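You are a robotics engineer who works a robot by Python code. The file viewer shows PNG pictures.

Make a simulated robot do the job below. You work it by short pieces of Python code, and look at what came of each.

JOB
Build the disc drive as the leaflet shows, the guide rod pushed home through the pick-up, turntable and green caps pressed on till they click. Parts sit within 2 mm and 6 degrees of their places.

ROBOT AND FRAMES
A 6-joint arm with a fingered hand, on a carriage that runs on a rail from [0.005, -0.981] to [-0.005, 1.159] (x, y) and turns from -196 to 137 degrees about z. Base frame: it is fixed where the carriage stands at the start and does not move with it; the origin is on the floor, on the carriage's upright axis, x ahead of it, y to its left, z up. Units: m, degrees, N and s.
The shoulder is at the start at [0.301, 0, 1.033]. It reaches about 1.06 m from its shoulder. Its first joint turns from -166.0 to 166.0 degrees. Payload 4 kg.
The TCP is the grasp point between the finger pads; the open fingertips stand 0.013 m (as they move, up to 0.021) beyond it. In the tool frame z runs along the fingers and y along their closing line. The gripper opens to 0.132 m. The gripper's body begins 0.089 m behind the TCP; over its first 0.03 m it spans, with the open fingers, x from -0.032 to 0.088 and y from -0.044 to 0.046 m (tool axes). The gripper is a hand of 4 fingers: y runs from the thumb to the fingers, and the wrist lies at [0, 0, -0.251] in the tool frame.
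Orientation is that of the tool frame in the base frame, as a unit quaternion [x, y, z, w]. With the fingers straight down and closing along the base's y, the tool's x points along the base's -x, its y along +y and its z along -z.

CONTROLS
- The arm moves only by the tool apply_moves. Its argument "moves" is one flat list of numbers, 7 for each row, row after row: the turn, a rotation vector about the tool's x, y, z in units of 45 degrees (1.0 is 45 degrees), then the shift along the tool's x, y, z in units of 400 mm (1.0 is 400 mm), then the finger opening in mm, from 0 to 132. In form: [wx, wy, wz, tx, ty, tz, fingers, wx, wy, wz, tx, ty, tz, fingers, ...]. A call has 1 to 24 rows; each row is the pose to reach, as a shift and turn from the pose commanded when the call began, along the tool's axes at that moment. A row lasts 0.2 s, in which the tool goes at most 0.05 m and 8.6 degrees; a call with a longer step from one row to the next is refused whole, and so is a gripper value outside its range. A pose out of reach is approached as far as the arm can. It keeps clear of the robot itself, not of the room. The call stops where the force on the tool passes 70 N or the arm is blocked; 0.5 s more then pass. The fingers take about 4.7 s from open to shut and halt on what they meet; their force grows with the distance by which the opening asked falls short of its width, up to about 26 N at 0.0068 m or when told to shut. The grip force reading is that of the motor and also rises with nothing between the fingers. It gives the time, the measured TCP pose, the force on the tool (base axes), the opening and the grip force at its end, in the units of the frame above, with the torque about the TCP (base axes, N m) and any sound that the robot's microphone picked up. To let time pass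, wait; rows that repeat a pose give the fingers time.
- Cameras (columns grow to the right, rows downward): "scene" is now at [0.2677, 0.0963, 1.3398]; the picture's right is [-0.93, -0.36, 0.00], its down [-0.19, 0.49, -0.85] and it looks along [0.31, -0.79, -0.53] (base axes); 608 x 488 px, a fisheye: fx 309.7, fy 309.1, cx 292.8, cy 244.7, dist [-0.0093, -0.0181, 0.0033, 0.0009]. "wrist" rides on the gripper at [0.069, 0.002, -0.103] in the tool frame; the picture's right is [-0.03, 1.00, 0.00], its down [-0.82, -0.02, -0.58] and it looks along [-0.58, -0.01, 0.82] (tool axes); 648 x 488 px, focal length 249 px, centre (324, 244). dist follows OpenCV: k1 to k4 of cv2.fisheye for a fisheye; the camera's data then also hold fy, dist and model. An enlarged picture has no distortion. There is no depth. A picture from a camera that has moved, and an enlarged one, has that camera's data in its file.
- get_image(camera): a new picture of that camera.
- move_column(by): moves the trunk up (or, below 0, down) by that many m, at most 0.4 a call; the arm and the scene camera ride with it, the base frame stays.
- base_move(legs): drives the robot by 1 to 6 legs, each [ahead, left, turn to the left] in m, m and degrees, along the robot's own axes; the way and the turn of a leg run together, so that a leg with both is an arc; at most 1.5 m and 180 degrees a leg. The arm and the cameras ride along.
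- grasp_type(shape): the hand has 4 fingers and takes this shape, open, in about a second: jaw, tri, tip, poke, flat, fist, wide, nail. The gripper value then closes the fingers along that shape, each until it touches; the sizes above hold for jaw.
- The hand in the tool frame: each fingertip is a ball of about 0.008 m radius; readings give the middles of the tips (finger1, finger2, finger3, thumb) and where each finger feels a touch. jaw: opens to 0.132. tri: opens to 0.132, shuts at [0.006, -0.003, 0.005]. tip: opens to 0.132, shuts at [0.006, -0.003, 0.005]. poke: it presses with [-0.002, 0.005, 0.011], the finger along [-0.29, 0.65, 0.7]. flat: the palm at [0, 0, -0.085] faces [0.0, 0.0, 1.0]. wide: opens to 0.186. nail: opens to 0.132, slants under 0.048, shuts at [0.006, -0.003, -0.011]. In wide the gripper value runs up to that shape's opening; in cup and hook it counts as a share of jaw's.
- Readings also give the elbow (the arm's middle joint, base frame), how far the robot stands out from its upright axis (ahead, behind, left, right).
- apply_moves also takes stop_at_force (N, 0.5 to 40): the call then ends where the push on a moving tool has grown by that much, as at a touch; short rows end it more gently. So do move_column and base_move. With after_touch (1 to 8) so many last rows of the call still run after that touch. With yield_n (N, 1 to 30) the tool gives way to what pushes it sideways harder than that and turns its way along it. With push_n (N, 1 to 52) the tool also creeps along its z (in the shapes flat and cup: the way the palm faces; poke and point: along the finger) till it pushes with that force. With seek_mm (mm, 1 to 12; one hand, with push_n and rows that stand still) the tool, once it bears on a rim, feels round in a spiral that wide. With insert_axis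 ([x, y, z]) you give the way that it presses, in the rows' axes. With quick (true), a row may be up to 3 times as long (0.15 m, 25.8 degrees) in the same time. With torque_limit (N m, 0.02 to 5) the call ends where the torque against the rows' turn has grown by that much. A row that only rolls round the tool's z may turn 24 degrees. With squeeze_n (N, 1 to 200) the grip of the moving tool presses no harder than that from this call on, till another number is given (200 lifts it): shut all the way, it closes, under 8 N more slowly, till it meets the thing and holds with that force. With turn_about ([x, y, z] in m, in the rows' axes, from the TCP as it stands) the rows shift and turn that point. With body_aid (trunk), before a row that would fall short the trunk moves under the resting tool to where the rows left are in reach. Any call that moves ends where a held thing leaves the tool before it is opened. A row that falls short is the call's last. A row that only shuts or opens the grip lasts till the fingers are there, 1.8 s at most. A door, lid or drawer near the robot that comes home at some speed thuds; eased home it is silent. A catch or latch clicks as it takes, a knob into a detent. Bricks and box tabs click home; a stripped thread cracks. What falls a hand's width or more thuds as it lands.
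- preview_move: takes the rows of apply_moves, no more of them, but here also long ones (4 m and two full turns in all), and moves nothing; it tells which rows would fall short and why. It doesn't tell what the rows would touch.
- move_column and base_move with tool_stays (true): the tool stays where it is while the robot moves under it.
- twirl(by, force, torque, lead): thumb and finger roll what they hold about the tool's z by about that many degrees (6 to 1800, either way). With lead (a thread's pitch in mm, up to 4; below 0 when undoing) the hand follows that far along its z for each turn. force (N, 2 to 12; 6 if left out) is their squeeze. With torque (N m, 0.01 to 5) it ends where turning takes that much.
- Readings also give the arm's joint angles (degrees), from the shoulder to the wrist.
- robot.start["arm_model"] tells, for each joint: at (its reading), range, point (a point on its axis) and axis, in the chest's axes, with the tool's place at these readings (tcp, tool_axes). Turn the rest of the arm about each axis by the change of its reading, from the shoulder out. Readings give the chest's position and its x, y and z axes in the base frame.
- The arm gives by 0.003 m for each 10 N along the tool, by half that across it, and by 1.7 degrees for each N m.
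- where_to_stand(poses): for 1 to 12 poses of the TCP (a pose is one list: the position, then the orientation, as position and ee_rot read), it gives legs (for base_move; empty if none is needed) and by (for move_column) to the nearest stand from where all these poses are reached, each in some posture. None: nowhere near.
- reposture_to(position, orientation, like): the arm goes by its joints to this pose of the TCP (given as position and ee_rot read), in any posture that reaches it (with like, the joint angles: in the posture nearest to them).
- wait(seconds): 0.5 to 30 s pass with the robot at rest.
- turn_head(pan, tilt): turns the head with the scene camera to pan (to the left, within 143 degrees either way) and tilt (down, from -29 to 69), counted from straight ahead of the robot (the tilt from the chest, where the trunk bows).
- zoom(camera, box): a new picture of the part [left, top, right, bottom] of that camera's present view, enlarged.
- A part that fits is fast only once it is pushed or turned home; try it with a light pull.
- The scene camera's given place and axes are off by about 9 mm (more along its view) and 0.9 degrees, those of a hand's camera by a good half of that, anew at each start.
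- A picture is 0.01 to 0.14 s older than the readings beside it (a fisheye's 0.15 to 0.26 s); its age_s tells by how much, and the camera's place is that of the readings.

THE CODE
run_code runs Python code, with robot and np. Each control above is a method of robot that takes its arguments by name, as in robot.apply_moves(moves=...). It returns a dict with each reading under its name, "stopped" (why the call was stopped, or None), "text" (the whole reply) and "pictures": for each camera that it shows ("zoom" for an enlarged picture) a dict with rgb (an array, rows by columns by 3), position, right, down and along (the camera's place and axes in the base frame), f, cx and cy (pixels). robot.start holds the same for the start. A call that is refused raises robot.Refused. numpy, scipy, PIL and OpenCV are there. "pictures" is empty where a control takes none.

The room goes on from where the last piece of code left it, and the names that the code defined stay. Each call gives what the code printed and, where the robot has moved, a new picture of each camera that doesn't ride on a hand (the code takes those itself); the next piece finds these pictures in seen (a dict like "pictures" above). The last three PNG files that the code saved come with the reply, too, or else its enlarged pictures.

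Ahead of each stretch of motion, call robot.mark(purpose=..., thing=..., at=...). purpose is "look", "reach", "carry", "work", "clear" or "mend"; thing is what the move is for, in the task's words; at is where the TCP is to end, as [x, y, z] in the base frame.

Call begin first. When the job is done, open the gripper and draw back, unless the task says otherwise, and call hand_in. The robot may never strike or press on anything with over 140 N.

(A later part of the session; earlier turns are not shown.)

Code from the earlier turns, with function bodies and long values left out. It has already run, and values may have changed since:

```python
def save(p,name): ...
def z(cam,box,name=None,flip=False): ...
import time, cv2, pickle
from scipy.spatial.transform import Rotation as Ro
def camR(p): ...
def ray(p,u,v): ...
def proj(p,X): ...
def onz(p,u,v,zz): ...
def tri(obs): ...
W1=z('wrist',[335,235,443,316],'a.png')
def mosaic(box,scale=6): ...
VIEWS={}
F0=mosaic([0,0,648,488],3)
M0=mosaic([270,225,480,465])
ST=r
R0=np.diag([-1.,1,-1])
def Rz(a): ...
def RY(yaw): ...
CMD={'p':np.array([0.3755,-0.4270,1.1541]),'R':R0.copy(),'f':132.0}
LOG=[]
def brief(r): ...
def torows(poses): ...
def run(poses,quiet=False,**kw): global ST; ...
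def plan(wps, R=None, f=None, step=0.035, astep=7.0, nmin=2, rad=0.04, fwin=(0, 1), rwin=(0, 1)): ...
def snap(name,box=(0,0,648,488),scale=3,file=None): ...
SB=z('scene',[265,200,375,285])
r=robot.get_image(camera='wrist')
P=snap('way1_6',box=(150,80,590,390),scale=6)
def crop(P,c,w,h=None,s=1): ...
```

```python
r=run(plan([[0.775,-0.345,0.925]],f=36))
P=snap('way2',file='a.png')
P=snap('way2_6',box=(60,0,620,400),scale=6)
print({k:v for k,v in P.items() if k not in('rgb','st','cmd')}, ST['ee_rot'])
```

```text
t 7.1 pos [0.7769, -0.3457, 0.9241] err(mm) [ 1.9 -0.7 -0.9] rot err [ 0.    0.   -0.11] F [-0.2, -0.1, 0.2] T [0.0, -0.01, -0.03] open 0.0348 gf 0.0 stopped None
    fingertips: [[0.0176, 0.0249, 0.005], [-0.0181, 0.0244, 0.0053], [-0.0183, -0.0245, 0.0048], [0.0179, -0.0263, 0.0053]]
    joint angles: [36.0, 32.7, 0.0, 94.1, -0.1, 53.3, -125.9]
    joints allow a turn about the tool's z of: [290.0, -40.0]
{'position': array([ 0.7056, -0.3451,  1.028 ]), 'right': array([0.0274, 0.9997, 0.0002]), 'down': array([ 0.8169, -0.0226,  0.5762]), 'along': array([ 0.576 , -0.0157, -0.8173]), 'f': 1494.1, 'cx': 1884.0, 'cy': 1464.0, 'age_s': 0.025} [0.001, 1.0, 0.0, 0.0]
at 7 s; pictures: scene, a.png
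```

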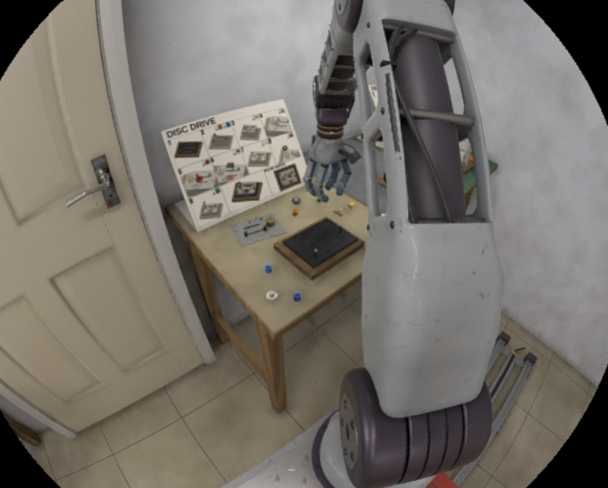

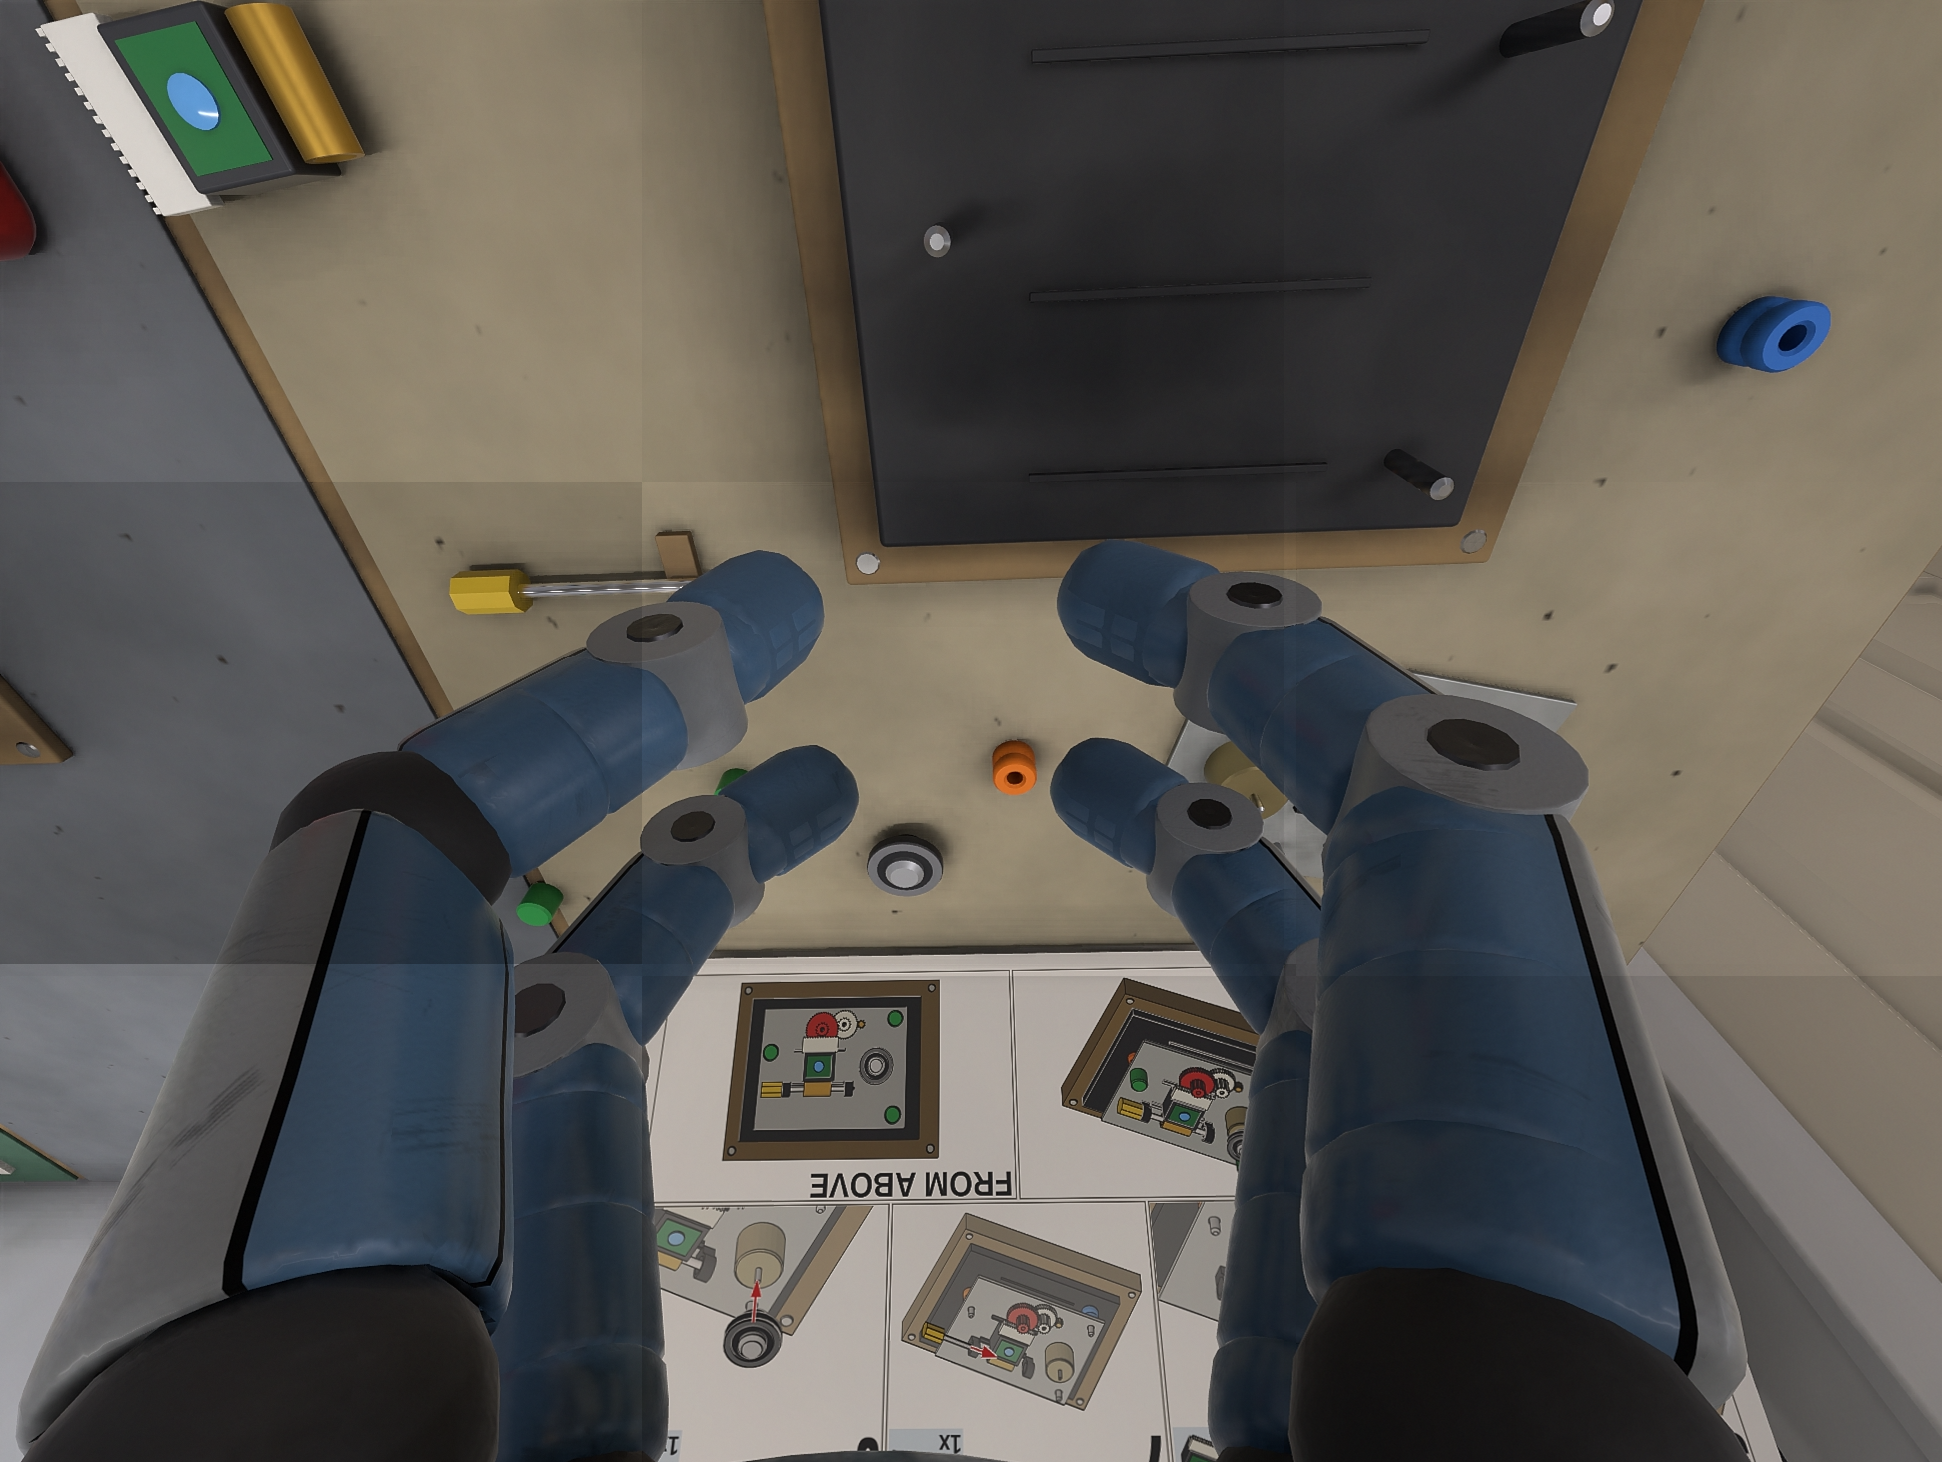

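```python
A,B=VIEWS['way1'],VIEWS['way2']
M00=dict(W1);M00.update(f=1494.1,cx=354.0,cy=114.1)
man={'postR':[(M00,588.5,368),(A,1006.5,623),(B,937,241.5)],
'postNL':[(M00,900,306),(A,1346.5,537.5),(B,1602,14)],
'postFL':[(M00,864,452),(B,1442.5,489)],
'scrFR':[(M00,507.5,445),(A,947.5,747),(B,867.5,564)],
'scrFL':[(M00,913,435.5),(B,1474,541.5)],
'scrNR':[(M00,516,208),(A,926,445.5)],
'scrNL':[(M00,977,194.5),(A,1426,426)],
'orange':[(M00,594.5,561),(A,1038,869.5),(B,1015,777.5)],
'blue1':[(A,1514,628),(B,1792.5,337.5)],
'lens':[(M00,180,265),(A,584.5,526),(B,193,101)],
'sp1':[(M00,197.5,415),(B,439.5,542)],
'sp2':[(M00,477,649),(A,947,954.5),(B,896,912)],
'sp3':[(M00,990,454.5),(B,1548.5,615.5)],
'sp4':[(M00,1046,484.5),(B,1611,667.5)],
'lf1':[(M00,477.5,742),(A,947.5,1032),(B,895.5,1018)],
'lf2':[(M00,480.5,825),(A,947.5,1102),(B,893,1114)],
'lf3':[(M00,690,795),(A,1125,1077),(B,1139,1080)],
'lf4':[(M00,381.5,1008),(A,773,1344),(B,750,1348)]}
for k,o in man.items():
    X,e=tri(o);print(k,X,np.round(np.array(e)*1e3,2))
```

```text
postR [ 0.711  -0.3496  0.8554] [2.52 0.94 2.3 ]
postNL [ 0.6827 -0.2369  0.8543] [1.08 1.39 0.91]
postFL [ 0.7637 -0.2345  0.8503] [0.55 0.55]
scrFR [ 0.7886 -0.3749  0.8234] [2.99 0.72 2.77]
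scrFL [ 0.7898 -0.2004  0.8184] [0.56 0.56]
scrNR [ 0.6586 -0.375   0.8231] [1.5 1.5]
scrNL [ 0.6579 -0.2023  0.8204] [0.51 0.51]
orange [ 0.8743 -0.3315  0.8164] [2.89 0.53 2.67]
blue1 [ 0.7383 -0.1405  0.8187] [0.19 0.19]
lens [ 0.6828 -0.503   0.8261] [2.76 0.64 2.43]
sp1 [ 0.7829 -0.5063  0.809 ] [2.72 2.72]
sp2 [ 0.9478 -0.3824  0.8119] [2.81 0.3  2.56]
sp3 [ 0.824  -0.1536  0.7996] [0.18 0.18]
sp4 [ 0.8449 -0.1235  0.7997] [0.04 0.04]
lf1 [ 0.9731 -0.3828  0.8455] [2.24 0.47 2.08]
lf2 [ 0.9865 -0.3826  0.8786] [1.48 0.64 1.13]
lf3 [ 0.9234 -0.2974  0.9022] [2.36 1.21 3.18]
lf4 [ 0.9603 -0.4306  0.9725] [ 3.39 24.89 22.82]
at 7 s; pictures: none, as the robot has not moved
```

```python
from scipy.optimize import least_squares
def key(p): return tuple(np.round(p['position'],4))+tuple(np.round(p['right'],4))
def nrm(p,u,v): return np.array([(u-p['cx'])/p['f'],(v-p['cy'])/p['f']])
STN={}
def stn(p):
    k=key(p)
    if k not in STN: STN[k]={'c':np.array(p['position']),'R':Ro.from_matrix(camR(p)).as_matrix(),'d':np.zeros(6),'n':len(STN)}
    return k
TR={}
def addobs(name,p,u,v,sig=0.7):
    TR.setdefault(name,{})[stn(p)]=(nrm(p,u,v),sig/p['f'])
for k,o in man.items():
    if k in('lf3','lf4','lens'): continue
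    for p,u,v in o: addobs(k,p,u,v)
CAL={'r':np.zeros(3),'t':np.zeros(3),'s':0.0,'k':0.0}
def pose(k,cal=None,d=None):
    cal=cal or CAL;s=STN[k];d=s['d'] if d is None else d
    return s['c']+s['R']@cal['t']+d[3:], Ro.from_rotvec(d[:3]).as_matrix()@s['R']@Ro.from_rotvec(cal['r']).as_matrix()
def BA(sp=0.0005,sr=0.001,free_s=1e-6,free_k=1e-6,tprior=None,st=0.004,verbose=True):
    names=[n for n in TR if len(TR[n])>1];keys=sorted({k for n in names for k in TR[n]},key=lambda k:STN[k]['n'])
    ki={k:i for i,k in enumerate(keys)}
    I=[];J=[];U=[];S=[]
    for i,n in enumerate(names):
        for k,(u,s) in TR[n].items(): I.append(i);J.append(ki[k]);U.append(u);S.append(s)
    I,J,U,S=map(np.array,(I,J,U,S));tp=np.zeros(3) if tprior is None else tprior
    def model(x):
        cal={'r':x[:3],'t':x[3:6]};ps=[pose(k,cal,x[8+6*i:14+6*i]) for i,k in enumerate(keys)]
        C=np.array([p[0] for p in ps])[J];Rm=np.array([p[1] for p in ps])[J]
        Uc=U*(1+x[6]+x[7]*(U**2).sum(1,keepdims=True))
        D=np.einsum('nij,nj->ni',Rm,np.c_[Uc,np.ones(len(U))]);D/=np.linalg.norm(D,axis=1,keepdims=True)
        w=1/S**2
        for it in range(2):
            M=(np.eye(3)-D[:,:,None]*D[:,None,:])*w[:,None,None]
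            Am=np.zeros((len(names),3,3));b=np.zeros((len(names),3));np.add.at(Am,I,M);np.add.at(b,I,np.einsum('nij,nj->ni',M,C))
            X=np.linalg.solve(Am+1e-9*np.eye(3),b[...,None])[...,0]
            w=1/(S*np.linalg.norm(X[I]-C,axis=1))**2
        c=np.einsum('nji,nj->ni',Rm,X[I]-C)
        return X,(c[:,:2]/c[:,2:]-Uc)/S[:,None]
    def res(x):
        X,e=model(x);n=np.linalg.norm(e,axis=1,keepdims=True)+1e-9;e=e/n*np.sqrt(4*np.log1p(n*n/4))
        d=x[8:].reshape(-1,6)
        return np.r_[e.ravel(),x[:3]/0.015,(x[3:6]-tp)/st,x[6]/free_s,x[7]/free_k,(d[:,:3]/sr).ravel(),(d[:,3:]/sp).ravel()]
    x0=np.r_[CAL['r'],CAL['t'],0,0,np.concatenate([STN[k]['d'] for k in keys])]
    o=least_squares(res,x0,x_scale=1e-3,max_nfev=40);x=o.x
    CAL.update(r=x[:3],t=x[3:6],s=x[6],k=x[7])
    for i,k in enumerate(keys): STN[k]['d']=x[8+6*i:14+6*i]
    X,e=model(x);global LM,ERR
    LM=dict(zip(names,X));en=np.linalg.norm(e,axis=1);ERR={n:en[I==i].max() for i,n in enumerate(names)}
    if verbose:
        sd=np.sqrt(np.diag(np.linalg.pinv(o.jac.T@o.jac)))
        print('cost',round(o.cost,1),'nobs',len(I),'med',np.median(en).round(2),'r deg',np.degrees(x[:3]),'+-',np.degrees(sd[:3]),'t mm',x[3:6]*1e3,'+-',sd[3:6]*1e3,'s,k',x[6:8],sd[6:8])
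        for i,k in enumerate(keys): print('  st',STN[k]['n'],(J==i).sum(),np.degrees(STN[k]['d'][:3]).round(3),(STN[k]['d'][3:]*1e3).round(2))
BA()
for n in LM: print(n,LM[n],round(ERR[n],1))
```

```text
cost 6.9 nobs 37 med 0.32 r deg [-0.5269 -0.3957  0.2339] +- [0.2024 0.3579 0.7574] t mm [ 0.0233 -0.0157 -0.0146] +- [3.9999 3.9999 4.    ] s,k [ 0. -0.] [0. 0.]
  st 0 14 [-0.007  0.045 -0.018] [ 0.11  0.1  -0.09]
  st 1 10 [-0.025 -0.003 -0.023] [-0.36 -0.37  0.39]
  st 2 13 [ 0.03  -0.044  0.04 ] [ 0.25  0.27 -0.3 ]
postR [ 0.7128 -0.352   0.8591] 0.5
postNL [ 0.6853 -0.2409  0.8587] 1.4
postFL [ 0.7635 -0.2409  0.8584] 0.9
scrFR [ 0.7902 -0.3778  0.8272] 0.6
scrFL [ 0.7892 -0.208   0.8274] 0.2
scrNR [ 0.66   -0.3781  0.8282] 0.0
scrNL [ 0.6594 -0.2086  0.8276] 0.3
orange [ 0.8728 -0.3357  0.8238] 0.5
blue1 [ 0.7414 -0.1441  0.821 ] 0.3
sp1 [ 0.7861 -0.51    0.8102] 0.2
sp2 [ 0.958  -0.387   0.8098] 0.6
sp3 [ 0.8227 -0.1627  0.8093] 0.3
sp4 [ 0.8431 -0.1336  0.8095] 0.7
lf1 [ 0.993  -0.388   0.8384] 0.3
lf2 [ 1.0134 -0.3882  0.8695] 0.4
at 7 s; pictures: none, as the robot has not moved
```

```python
def cp(p):
    # picture with corrected camera pose
    c,R=pose(stn(p));q=dict(p);q.update(position=c,right=R[:,0],down=R[:,1],along=R[:,2]);q['raw']=p;return q
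# nominal mount in tool frame
for n in('start','way1','way2'):
    p=VIEWS[n];Rt=Ro.from_quat(p['st']['ee_rot']).as_matrix()
    print(Rt.T@(p['position']-p['st']['position']),(Rt.T@camR(p)).T.ravel())
P=VIEWS['way2_6']
Q=crop(P,(1884-60,1464-100),1400,900)
im=Q['rgb'].copy()
for x in range(0,1400,100): cv2.line(im,(x,0),(x,12),(255,255,0),1);cv2.putText(im,str(x),(x+2,24),0,0.4,(255,255,0))
save(im,'a.png')
```

```text
[ 0.0688  0.0019 -0.1035] [-0.0236  0.9997 -0.0007 -0.8174 -0.0197 -0.5758 -0.5756 -0.013   0.8177]
[ 0.0691  0.0015 -0.1039] [-0.0238  0.9997 -0.0003 -0.8179 -0.0195 -0.5752 -0.575  -0.0135  0.8181]
[ 0.0713  0.0005 -0.1039] [-0.0254  0.9998 -0.0002 -0.8169 -0.021  -0.5762 -0.576  -0.0145  0.8173]
at 7 s; pictures: a.png
```

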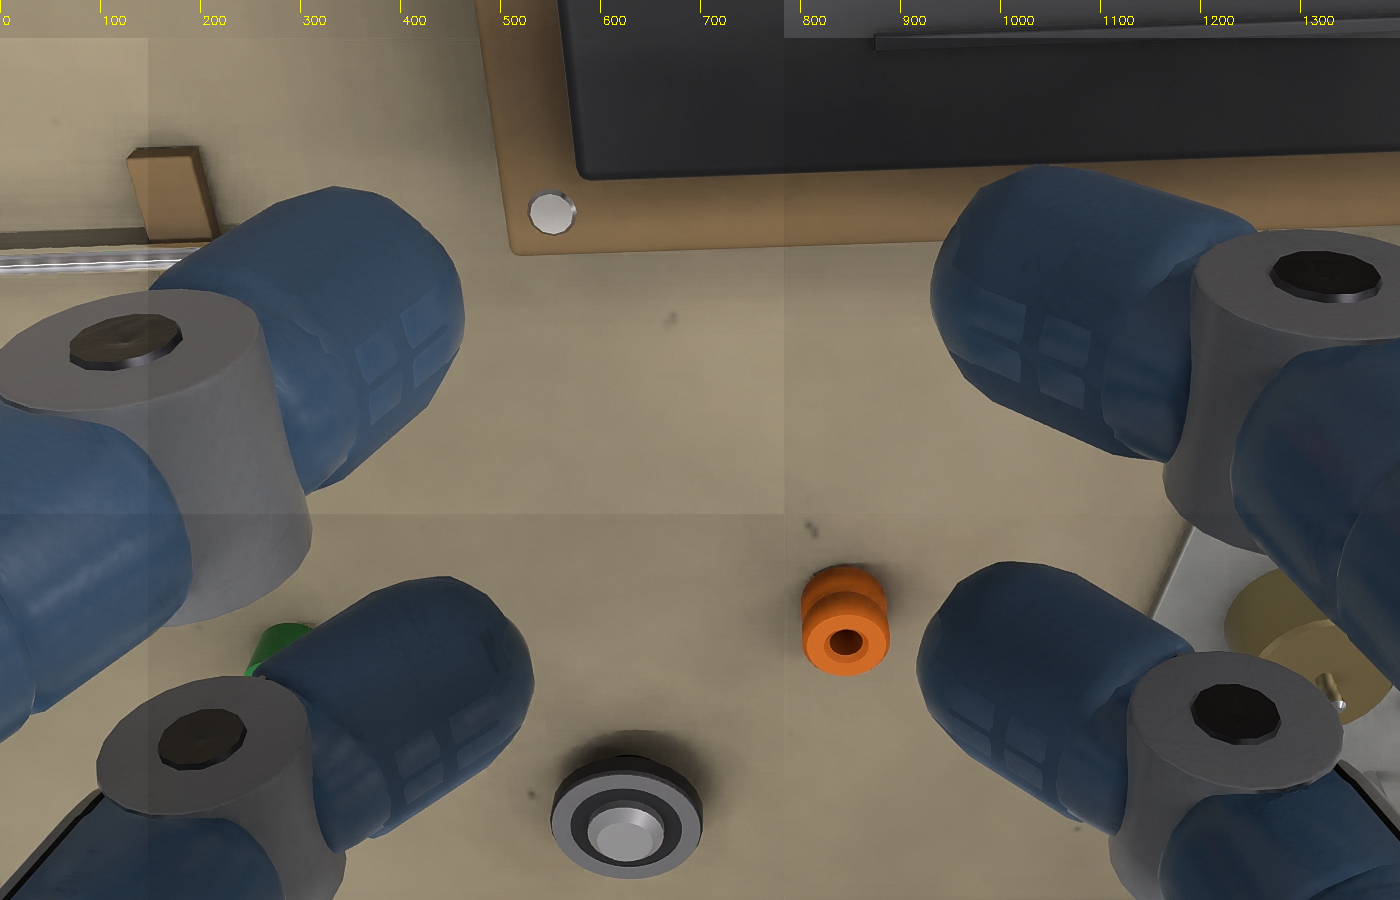

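```python
MT=np.array([0.0693,0.0016,-0.1035]); MR=R0.T@STN[stn(VIEWS['start'])]['R']
print(MR.T)
def camtool(cal=None):
    cal=cal or CAL; return MT+MR@cal['t'], MR@Ro.from_rotvec(cal['r']).as_matrix()
def tp(p):
    c,R=camtool();q=dict(p);q.update(position=c,right=R[:,0],down=R[:,1],along=R[:,2]);return q
tips=np.array([[0.018,0.0247,0.005],[-0.018,0.0245,0.005],[-0.018,-0.0245,0.005],[0.018,-0.0263,0.005]])
uv=np.array([[1034,290],[1005,665],[446,679],[362,309]])
def f(t):
    c,R=camtool({'t':t,'r':CAL['r']});q=dict(Q);q.update(position=c,right=R[:,0],down=R[:,1],along=R[:,2]);return np.r_[((proj(q,tips)-uv)/5).ravel(),t/0.004]
o=least_squares(f,np.zeros(3),x_scale=1e-3);print(o.x,MR@o.x,o.fun*5,np.sqrt(np.diag(np.linalg.inv(o.jac.T@o.jac))))
TPR=o.x.copy()
BA(tprior=TPR,st=0.001)
for n in LM: print(n,LM[n],round(ERR[n],1))
```

```text
[[-0.0256  0.9997 -0.0007]
 [-0.8162 -0.0213 -0.5774]
 [-0.5772 -0.0142  0.8165]]
[ 0.0045 -0.0032  0.0062] [-0.0011  0.0044  0.0069] [ 1.9591  2.0997 -1.7806 -2.5408  7.0719 -3.5872 -5.8979  2.681   5.5657 -3.9379  7.731 ] [0.0002 0.0002 0.0008]
cost 6.9 nobs 37 med 0.32 r deg [-0.5265 -0.3964  0.2337] +- [0.2024 0.3579 0.7575] t mm [ 4.454  -3.1513  6.1839] +- [1. 1. 1.] s,k [ 0. -0.] [0. 0.]
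  st 0 14 [-0.007  0.045 -0.018] [ 0.11  0.1  -0.09]
  st 1 10 [-0.025 -0.003 -0.023] [-0.36 -0.37  0.39]
  st 2 13 [ 0.03  -0.044  0.04 ] [ 0.25  0.28 -0.3 ]
postR [ 0.714  -0.3476  0.8522] 0.5
postNL [ 0.6865 -0.2365  0.8518] 1.4
postFL [ 0.7646 -0.2365  0.8515] 0.9
scrFR [ 0.7913 -0.3734  0.8203] 0.6
scrFL [ 0.7903 -0.2036  0.8205] 0.2
scrNR [ 0.6612 -0.3737  0.8214] 0.0
scrNL [ 0.6605 -0.2042  0.8207] 0.3
orange [ 0.8739 -0.3313  0.8169] 0.5
blue1 [ 0.7425 -0.1397  0.8141] 0.3
sp1 [ 0.7872 -0.5056  0.8033] 0.2
sp2 [ 0.9591 -0.3826  0.803 ] 0.6
sp3 [ 0.8238 -0.1583  0.8024] 0.3
sp4 [ 0.8443 -0.1292  0.8026] 0.7
lf1 [ 0.9941 -0.3836  0.8315] 0.3
lf2 [ 1.0145 -0.3838  0.8626] 0.4
at 7 s; pictures: none, as the robot has not moved
```

```python
PIN=np.array([0.018,0,0.005])
def RT(yaw,tilt=25): return Rz(yaw)@Ro.from_euler('y',-tilt,degrees=True).as_matrix()@R0
def tcp(X,R,off=PIN): return np.array(X)-R@off
UP=np.array([0,0,1.])
Rg=RT(0)
G=np.array([0.8739,-0.3313,0.8127])
robot.mark(purpose='reach',thing='orange damper',at=tcp(G,Rg).tolist())
r=run(plan([tcp(G+[-0.012,0,0.055],Rg),tcp(G+UP*0.028,Rg)],R=Rg,f=28))
P=snap('or_h',file='a.png')
P=snap('or_h6',box=(60,0,620,400),scale=6)
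def camerr(p):
    print('cam-based tcp err',np.round((p['position']-(camR(p)@MR.T)@MT-p['cmd']['p'])*1e3,1),'rot',np.round(Ro.from_matrix(camR(p)@MR.T@p['cmd']['R'].T).as_rotvec(degrees=True),2))
camerr(P)
```

```text
t 8.7 pos [0.8896, -0.3305, 0.8526] err(mm) [ 1.5  0.8 -0.2] rot err [0.   0.29 0.  ] F [0.1, -0.8, -0.4] T [-0.02, 0.01, -0.01] open 0.0282 gf 0.1 stopped None
    fingertips: [[0.0182, 0.0214, 0.0046], [-0.0181, 0.022, 0.0057], [-0.0183, -0.0225, 0.0043], [0.0172, -0.0221, 0.0052]]
    joint angles: [34.4, 39.9, 0.0, 97.9, 33.7, 25.2, -153.0]
    joints allow a turn about the tool's z of: [320.0, -20.0]
cam-based tcp err [ 0.1  1.6 -0.6] rot [-0.07  0.26  0.07]
at 9 s; pictures: scene, a.png
```

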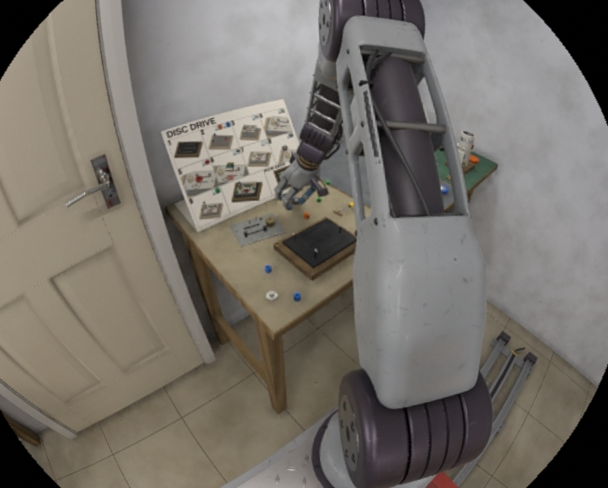

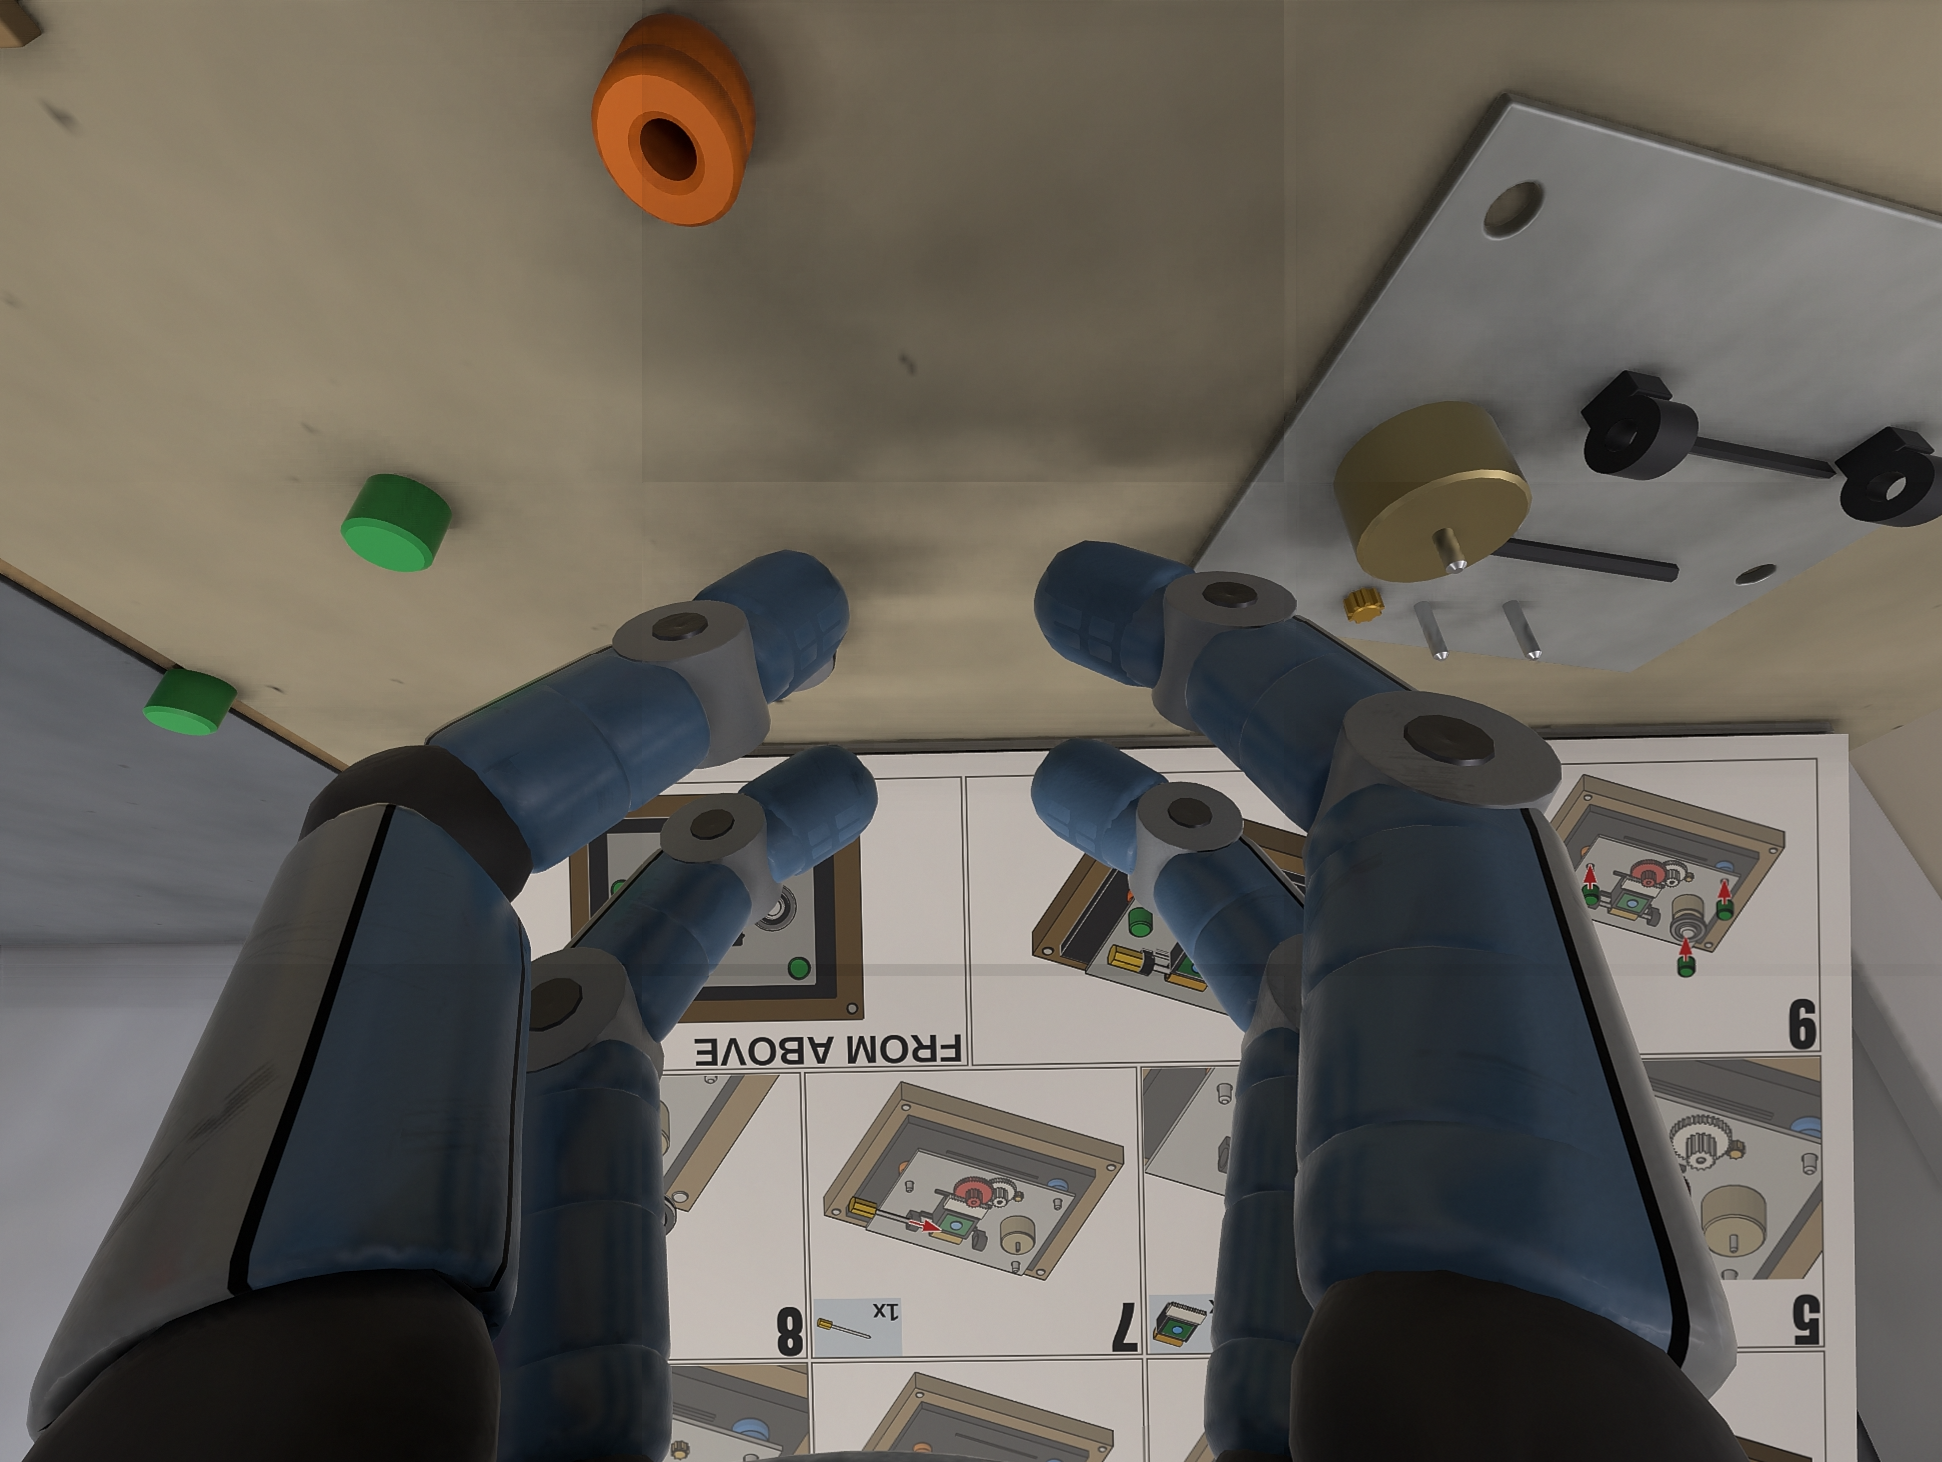

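```python
P=VIEWS['or_h'];q=cp(P)
print('pred orange',proj(q,LM['orange']),'now',onz(q,667,152,0.8169))
print('cap2',onz(q,388,546,0.8147),'cap3',onz(q,182,720,0.8147),'speck',onz(q,907,361,0.8027),'sp old',onz(cp(VIEWS['way2']),997.5,721,0.8027))
print('cap2 old',onz(cp(VIEWS['way1']),841,881,0.8147),'cap3 old',onz(cp(VIEWS['way2']),535,911,0.8147))
print('lf2 pred',proj(q,LM['lf2']))
p=z('scene',[255,160,355,240],'a.png')
save(robot.get_image(camera='wrist')['pictures']['wrist'],'b.png')
save(SB,'c.png')
print(ST['text'])
```

```text
pred orange [935.739  497.0618] now [ 0.8242 -0.3568  0.8169]
cap2 [ 0.8836 -0.4311  0.8147] cap3 [ 0.9413 -0.5254  0.8147] speck [ 0.8591 -0.3349  0.8027] sp old [ 0.8594 -0.337   0.8027]
cap2 old [ 0.8817 -0.4341  0.8147] cap3 old [ 0.9403 -0.5289  0.8147]
lf2 pred [792.6287 969.5464]
time_s: 8.7
position: [0.8896, -0.3305, 0.8526]
ee_rot: [0.0, 0.977, 0.0, 0.214]
force: [0.1, -0.8, -0.4]
wrist_torque: [-0.02, 0.01, -0.01]
opening: 0.0282
gripper_force: 0.1
shape: tip
fingertips: [[0.0182, 0.0214, 0.0046], [-0.0181, 0.022, 0.0057], [-0.0183, -0.0225, 0.0043], [0.0172, -0.0221, 0.0052]]
joint angles: [34.4, 39.9, 0.0, 97.9, 33.7, 25.2, -153.0]
elbow: [0.5503, -0.1714, 1.3338]
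joints allow a turn about the tool's z of: [320.0, -20.0]
trunk travel left (down, up): [-0.348, 0.28]
robot x, y, heading: [0.0023, -0.0004, -0.1]
stands out: [0.92, 0.3, 1.39, 1.211]
chest position: [0.3011, 0.0007, 1.0334]
chest axes: [[1.0, 0.0, 0.0], [0.0, 1.0, 0.0], [0.0, 0.0, 1.0]]
head pan, tilt: [-38.0, 40.0]
at 9 s; pictures: a.png, b.png, c.png
```

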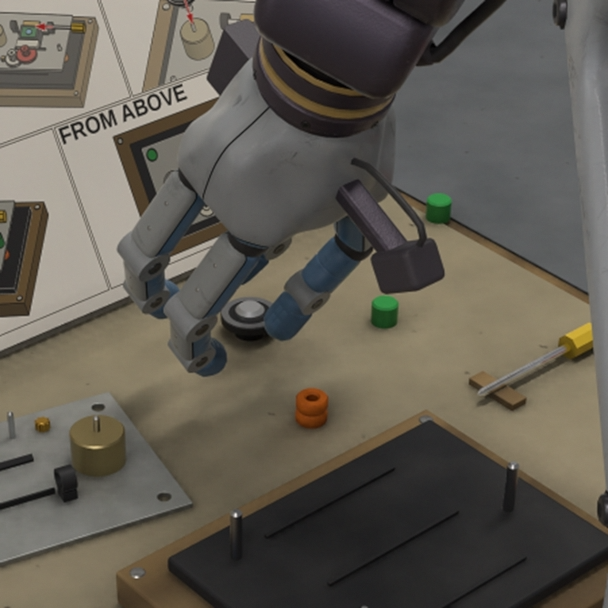

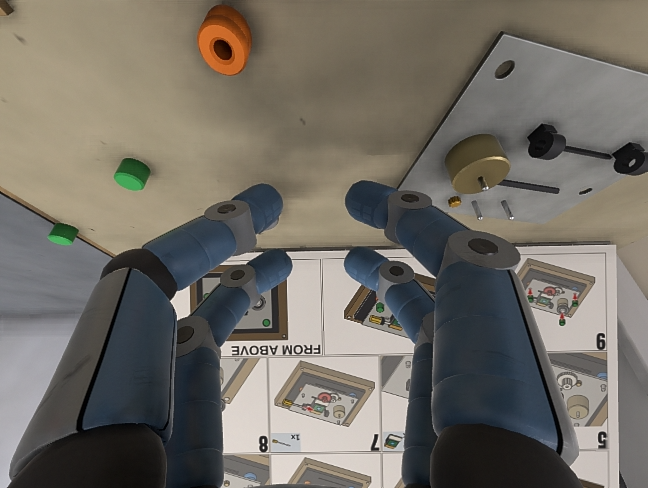

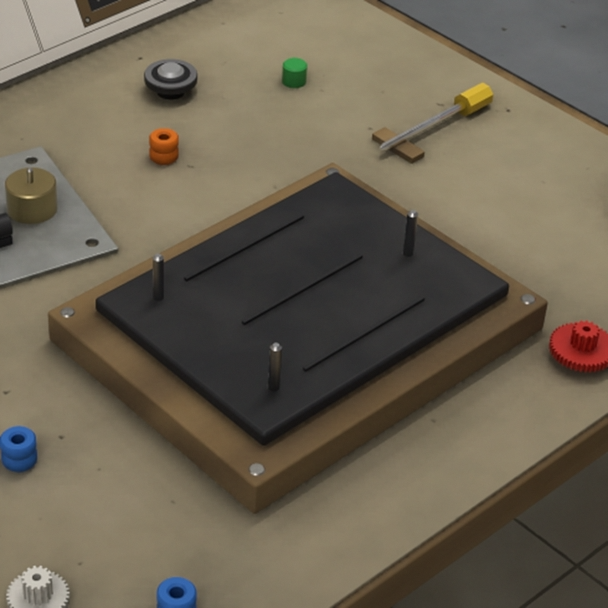

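```python
from scipy import ndimage as ndi
def rect(q,X,e1,e2,res,n1,n2=None,gray=False):
    # picture resampled on a plane about X; columns along e1, rows along e2
    n2=n2 or n1
    K=np.array([[q['f'],0,q['cx']],[0,q['f'],q['cy']],[0,0,1]]);Rm=camR(q)
    O=np.array(X)-np.array(e1)*res*(n1-1)/2-np.array(e2)*res*(n2-1)/2
    H=K@Rm.T@np.c_[np.array(e1)*res,np.array(e2)*res,O-q['position']]
    im=cv2.warpPerspective(q['rgb'],H,(n1,n2),flags=cv2.INTER_LINEAR|cv2.WARP_INVERSE_MAP)
    return im.astype(np.float32).mean(2) if gray else im
EX,EY=np.array([1.,0,0]),np.array([0,1.,0])
def top(q,X,res=1e-4,n1=600,n2=None): return rect(q,X,-EY,-EX,res,n1,n2)   # as seen from the robot: up=+x, left=+y
def topxy(X,u,v,res=1e-4,n1=600,n2=None):
    n2=n2 or n1;return np.array(X)-EY*(u-(n1-1)/2)*res-EX*(v-(n2-1)/2)*res
def hp(g,s1,s2): return cv2.GaussianBlur(g,(0,0),s1)/(cv2.GaussianBlur(g,(0,0),s2)+2)-1
TPL={}
def mktpl(name,p,X,e1,e2,res,n,s=(1.2,8),thr=0.8):
    g=rect(cp(p),X,e1,e2,res,n+40,gray=True)
    TPL[name]=dict(X=np.array(X),e1=e1,e2=e2,res=res,n=n,s=s,T=hp(g,*s)[20:-20,20:-20],thr=thr)
def match(name,q,rng):
    t=TPL[name];X=LM[name] if name in LM and np.linalg.norm(LM[name]-t['X'])<0.006 else t['X']
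    if (X-q['position'])@q['along']<0.03: return
    u=proj(q,X);h,w=q['rgb'].shape[:2]
    if not(20<u[0]<w-20 and 20<u[1]<h-20): return
    m=int(rng/t['res']);g=hp(rect(q,X,t['e1'],t['e2'],t['res'],t['n']+2*m+40,gray=True),*t['s'])[20:-20,20:-20]
    c=cv2.matchTemplate(g,t['T'],cv2.TM_CCOEFF_NORMED);j,i=np.unravel_index(c.argmax(),c.shape)
    if c[j,i]<t['thr'] or min(i,j)<1 or max(i,j)>=2*m: return
    ratio=g[j:j+t['n'],i:i+t['n']].std()/t['T'].std()
    if not 0.45<ratio<2.0: return
    sub=lambda a,b,d:0.5*(a-d)/(a-2*b+d)
    Y=X+t['e1']*t['res']*(i+sub(*c[j,i-1:i+2])-m)+t['e2']*t['res']*(j+sub(*c[j-1:j+2,i])-m)
    return proj(q,Y),c[j,i],Y-X
def track(p,rng=0.004,pre=''):
    q=cp(p);n={}
    for name in TPL:
        if not name.startswith(pre): continue
        m=match(name,q,rng)
        if m is not None: addobs(name,p,*m[0],sig=0.6);n[name[:2]]=n.get(name[:2],0)+1
    return n
ZT=0.8027
def newspecks(p,thr=0.06):
    q=cp(p);res=2e-4;C=np.array([0.785,-0.29,ZT]);im=rect(q,C,EY,EX,res,2500,1900).astype(np.float32)
    b=cv2.GaussianBlur(im,(0,0),2);g=im.mean(2)
    rg=b[...,0]/(b[...,1]+1);bg=b[...,2]/(b[...,1]+1)
    ok=(rg>1.02)&(rg<1.15)&(bg>0.68)&(bg<0.88)&(g>35)
    ok=cv2.morphologyEx(ok.astype(np.uint8),cv2.MORPH_CLOSE,np.ones((7,7),np.uint8));ok=cv2.erode(ok,np.ones((55,55),np.uint8))>0
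    h=hp(g,2.2,9);mn=(h==ndi.minimum_filter(h,15))&(h<-thr)&ok;k=0
    for j,i in zip(*np.nonzero(mn)):
        X=C+EY*(i-1249.5)*res+EX*(j-949.5)*res
        if any(n[:2]=='tb' and np.linalg.norm(t['X']-X)<0.005 for n,t in TPL.items()): continue
        mktpl('tb%d'%len(TPL),p,X,EY,EX,res,27,s=(2.0,9),thr=0.82);k+=1
    return k
for n in('way2_6','way1_6','or_h6'): print(newspecks(VIEWS[n]))
e2=LM['lf2']-LM['lf1'];e2[1]=0;e2/=np.linalg.norm(e2);LE2=e2;LC=LM['lf2']+e2*0.05+EY*0.11
g=rect(cp(VIEWS['start']),LC,EY,e2,3e-4,1200,750,gray=True)
cs=cv2.goodFeaturesToTrack(cv2.GaussianBlur(g,(0,0),1),110,0.05,35,blockSize=9)[:,0]
for i,j in cs: mktpl('lf%d'%len(TPL),VIEWS['start'],LC+EY*(i-599.5)*3e-4+e2*(j-374.5)*3e-4,EY,e2,3e-4,31,thr=0.88)
for n in ('lf1','lf2','sp1','sp2','sp3','sp4','orange'): TR.pop(n)
for n in('start','way1_6','way2_6','or_h6'): print(n,track(VIEWS[n],0.005))
BA(sp=0.001,sr=0.002,tprior=TPR,st=0.001)
for n in [n for n in ERR if ERR[n]>4 and n in TPL]: TR.pop(n)
BA(sp=0.001,sr=0.002,tprior=TPR,st=0.001)
BA(sp=0.001,sr=0.002,tprior=TPR,st=0.001,free_s=0.02,free_k=0.02)
```

```text
29
43
8
start {'tb': 26, 'lf': 110}
way1_6 {'tb': 50, 'lf': 38}
way2_6 {'tb': 29, 'lf': 52}
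or_h6 {'tb': 13, 'lf': 41}
cost 9.6 nobs 286 med 0.09 r deg [-0.4424 -0.2996  0.1952] +- [0.1596 0.1597 0.3122] t mm [ 4.456  -3.0245  6.1236] +- [1.     0.9603 0.9601] s,k [-0.  0.] [0. 0.]
  st 0 103 [-0.022  0.018 -0.014] [ 0.08 -0.01 -0.08]
  st 1 6 [-0.029  0.014 -0.004] [-0.37 -0.    0.55]
  st 2 75 [0.019 0.018 0.078] [ 0.77  1.01 -0.53]
  st 3 46 [ 0.052 -0.03  -0.043] [-0.31 -0.89  0.1 ]
  st 4 56 [-0.    -0.029 -0.005] [-0.17 -0.11 -0.04]
cost 9.6 nobs 286 med 0.09 r deg [-0.4424 -0.2996  0.1952] +- [0.1596 0.1597 0.3122] t mm [ 4.456  -3.0245  6.1236] +- [1.     0.9603 0.9601] s,k [-0.  0.] [0. 0.]
  st 0 103 [-0.022  0.018 -0.014] [ 0.08 -0.01 -0.08]
  st 1 6 [-0.029  0.014 -0.004] [-0.37 -0.    0.55]
  st 2 75 [0.019 0.018 0.078] [ 0.77  1.01 -0.53]
  st 3 46 [ 0.052 -0.03  -0.043] [-0.31 -0.89  0.1 ]
  st 4 56 [-0.    -0.029 -0.005] [-0.17 -0.11 -0.04]
cost 9.6 nobs 286 med 0.09 r deg [-0.4506 -0.2979  0.1952] +- [0.1686 0.1621 0.3126] t mm [ 4.456  -3.0243  6.129 ] +- [1.     0.9603 0.9606] s,k [-0.      0.0004] [0.0028 0.0018]
  st 0 103 [-0.023  0.024 -0.015] [ 0.08  0.   -0.08]
  st 1 6 [-0.03   0.014 -0.003] [-0.38 -0.01  0.56]
  st 2 75 [0.02  0.015 0.078] [ 0.78  1.   -0.55]
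  st 3 46 [ 0.053 -0.036 -0.043] [-0.31 -0.89  0.11]
  st 4 56 [-0.    -0.026 -0.005] [-0.17 -0.11 -0.04]
at 9 s; pictures: none, as the robot has not moved
```

```python
k1=stn(VIEWS['way1']);k4=stn(VIEWS['way1_6'])
for n in TR:
    if k1 in TR[n]: TR[n][k4]=TR[n].pop(k1)
for kk in('position','right','down','along'): VIEWS['way1'][kk]=VIEWS['way1_6'][kk]
print([stn(VIEWS[a])==stn(VIEWS[b]) for a,b in(('way2','way2_6'),('or_h','or_h6'),('start','start3'))])
BA(sp=0.0007,sr=0.001,tprior=TPR,st=0.001,verbose=False)
tb=np.array([LM[n] for n in LM if n[:2]=='tb']);c=np.linalg.lstsq(np.c_[np.ones(len(tb)),tb[:,:2]-[0.75,-0.3]],tb[:,2],rcond=None)[0];print('table',c,np.degrees(c[1:]),np.std(tb[:,2]-np.c_[np.ones(len(tb)),tb[:,:2]-[0.75,-0.3]]@c))
def edges(q,C,r,w,e1=EX,e2=EY,n=72,arc=(0,360),sign=0):
    a=np.radians(np.linspace(*arc,n,endpoint=False));rr=np.linspace(r-w,r+w,41)
    D=np.cos(a)[:,None]*e1+np.sin(a)[:,None]*e2
    uv=proj(q,np.array(C)+D[:,None,:]*rr[None,:,None]).astype(np.float32)
    s=cv2.remap(q['rgb'],uv[...,0],uv[...,1],cv2.INTER_CUBIC).astype(float)
    pxs=np.linalg.norm(uv[:,-1]-uv[:,0],axis=1).mean()/40
    g=ndi.gaussian_filter1d(s,max(1,0.7/pxs),axis=1,order=1)
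    g=np.linalg.norm(g,axis=2) if sign==0 else g.mean(2)*sign
    i=g[:,2:-2].argmax(1)+2
    return uv[np.arange(n),i]
def fitcirc(qs,C,r,w=0.0006,fixz=False,fixr=False,arc=(0,360),sign=0,e1=EX,e2=EY,its=3,pr=True):
    C=np.array(C,float);N=np.cross(e1,e2)
    for it in range(its):
        E=[edges(q,C,r,w*(1,0.6,0.45,0.4)[it],e1,e2,arc=(arc[i] if isinstance(arc,list) else arc),sign=sign) for i,q in enumerate(qs)]
        def f(x):
            c=C+x[0]*e1+x[1]*e2+x[2]*N;out=[]
            for q,e in zip(qs,E):
                D=np.c_[(e[:,0]-q['cx'])/q['f'],(e[:,1]-q['cy'])/q['f'],np.ones(len(e))]@camR(q).T
                t=((c-q['position'])@N)/(D@N);X=q['position']+D*t[:,None]
                out.append((np.linalg.norm(X-c,axis=1)-r-x[3])*q['f']/t)
            return np.r_[np.concatenate(out),x[2]*(1e7 if fixz else 10),x[3]*(1e7 if fixr else 10)]
        o=least_squares(f,np.zeros(4),x_scale=1e-4,loss='soft_l1',f_scale=0.4)
        C=C+o.x[0]*e1+o.x[1]*e2+o.x[2]*N;r=r+o.x[3]
    if pr: print('circle',np.round(C,5),'r mm %.2f'%(r*1e3),'med px %.2f'%np.median(np.abs(o.fun[:-2])))
    return C,r
def sheet(ims,name,cols=3):
    h=max(i.shape[0] for i in ims);w=max(i.shape[1] for i in ims);rows=-(-len(ims)//cols)
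    out=np.zeros((h*rows,w*cols,3),np.uint8)
    for k,i in enumerate(ims): out[h*(k//cols):h*(k//cols)+i.shape[0],w*(k%cols):w*(k%cols)+i.shape[1]]=i
    save(out,name)
def look(q,X,size=0.03,n=500,up=None):
    # virtual camera at the same place, aimed at X, picture's top = up
    a=np.array(X)-q['position'];d=np.linalg.norm(a);a/=d
    up=(UP+0.3*EX) if up is None else up
    rt=np.cross(a,up);rt/=np.linalg.norm(rt);dn=np.cross(a,rt)
    return dict(rgb=rect(q,X,rt,dn,size/n,n),position=q['position'],right=rt,down=dn,along=a,f=d*n/size,cx=(n-1)/2,cy=(n-1)/2)
def dcirc(q,C,r,col=(0,255,255),e1=EX,e2=EY,n=36):
    a=np.linspace(0,2*np.pi,n,endpoint=False)
    for u in proj(q,np.array(C)+r*(np.cos(a)[:,None]*e1+np.sin(a)[:,None]*e2)): cv2.circle(q['rgb'],tuple(np.round(u*16).astype(int)),16,col,-1,cv2.LINE_AA,4)
def dline(q,A,B,col=(0,255,255)):
    u=proj(q,np.array([A,B]));cv2.line(q['rgb'],tuple(np.round(u[0]*16).astype(int)),tuple(np.round(u[1]*16).astype(int)),col,1,cv2.LINE_AA,4)
V=lambda n:cp(VIEWS[n])
Xo=tri([(cp(p),u,v) for p,u,v in man['orange']])[0];print(Xo)
Co,ro=fitcirc([V('start'),V('way1_6'),V('way2_6')],Xo,0.0028,sign=1)
Xn=onz(V('or_h'),668,149,Co[2]);Cn,rn=fitcirc([V('or_h6')],Xn,ro,fixz=True,sign=1)
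ims=[]
for v,X in(('way2_6',Co),('or_h6',Cn)):
    l=look(V(v),X);dcirc(l,X,ro);ims.append(l['rgb'])
ims.append(look(V('way2_6'),LM['blue1'])['rgb'])
for n in('postR','postNL','postFL'): ims.append(look(V('way2_6'),LM[n],0.02)['rgb']);print(n,LM[n])
sheet(ims,'a.png')
save(top(V('or_h6'),[0.88,-0.215,c[0]+0.0016],1.5e-4,1200,1000),'b.png')
save(top(V('start'),[0.88,-0.215,c[0]+0.0016],1.5e-4,1200,1000),'c.png')
```

```text
[True, True, True]
table [ 0.8021 -0.001  -0.0038] [-0.0599 -0.2164] 0.00014362040317814258
[ 0.8747 -0.3303  0.8159]
circle [ 0.8755 -0.3305  0.8152] r mm 2.92 med px 0.03
circle [ 0.8247 -0.3584  0.8152] r mm 2.95 med px 0.02
postR [ 0.7143 -0.3471  0.8516]
postNL [ 0.6864 -0.2359  0.8513]
postFL [ 0.7647 -0.2355  0.8508]
at 9 s; pictures: a.png, b.png, c.png
```

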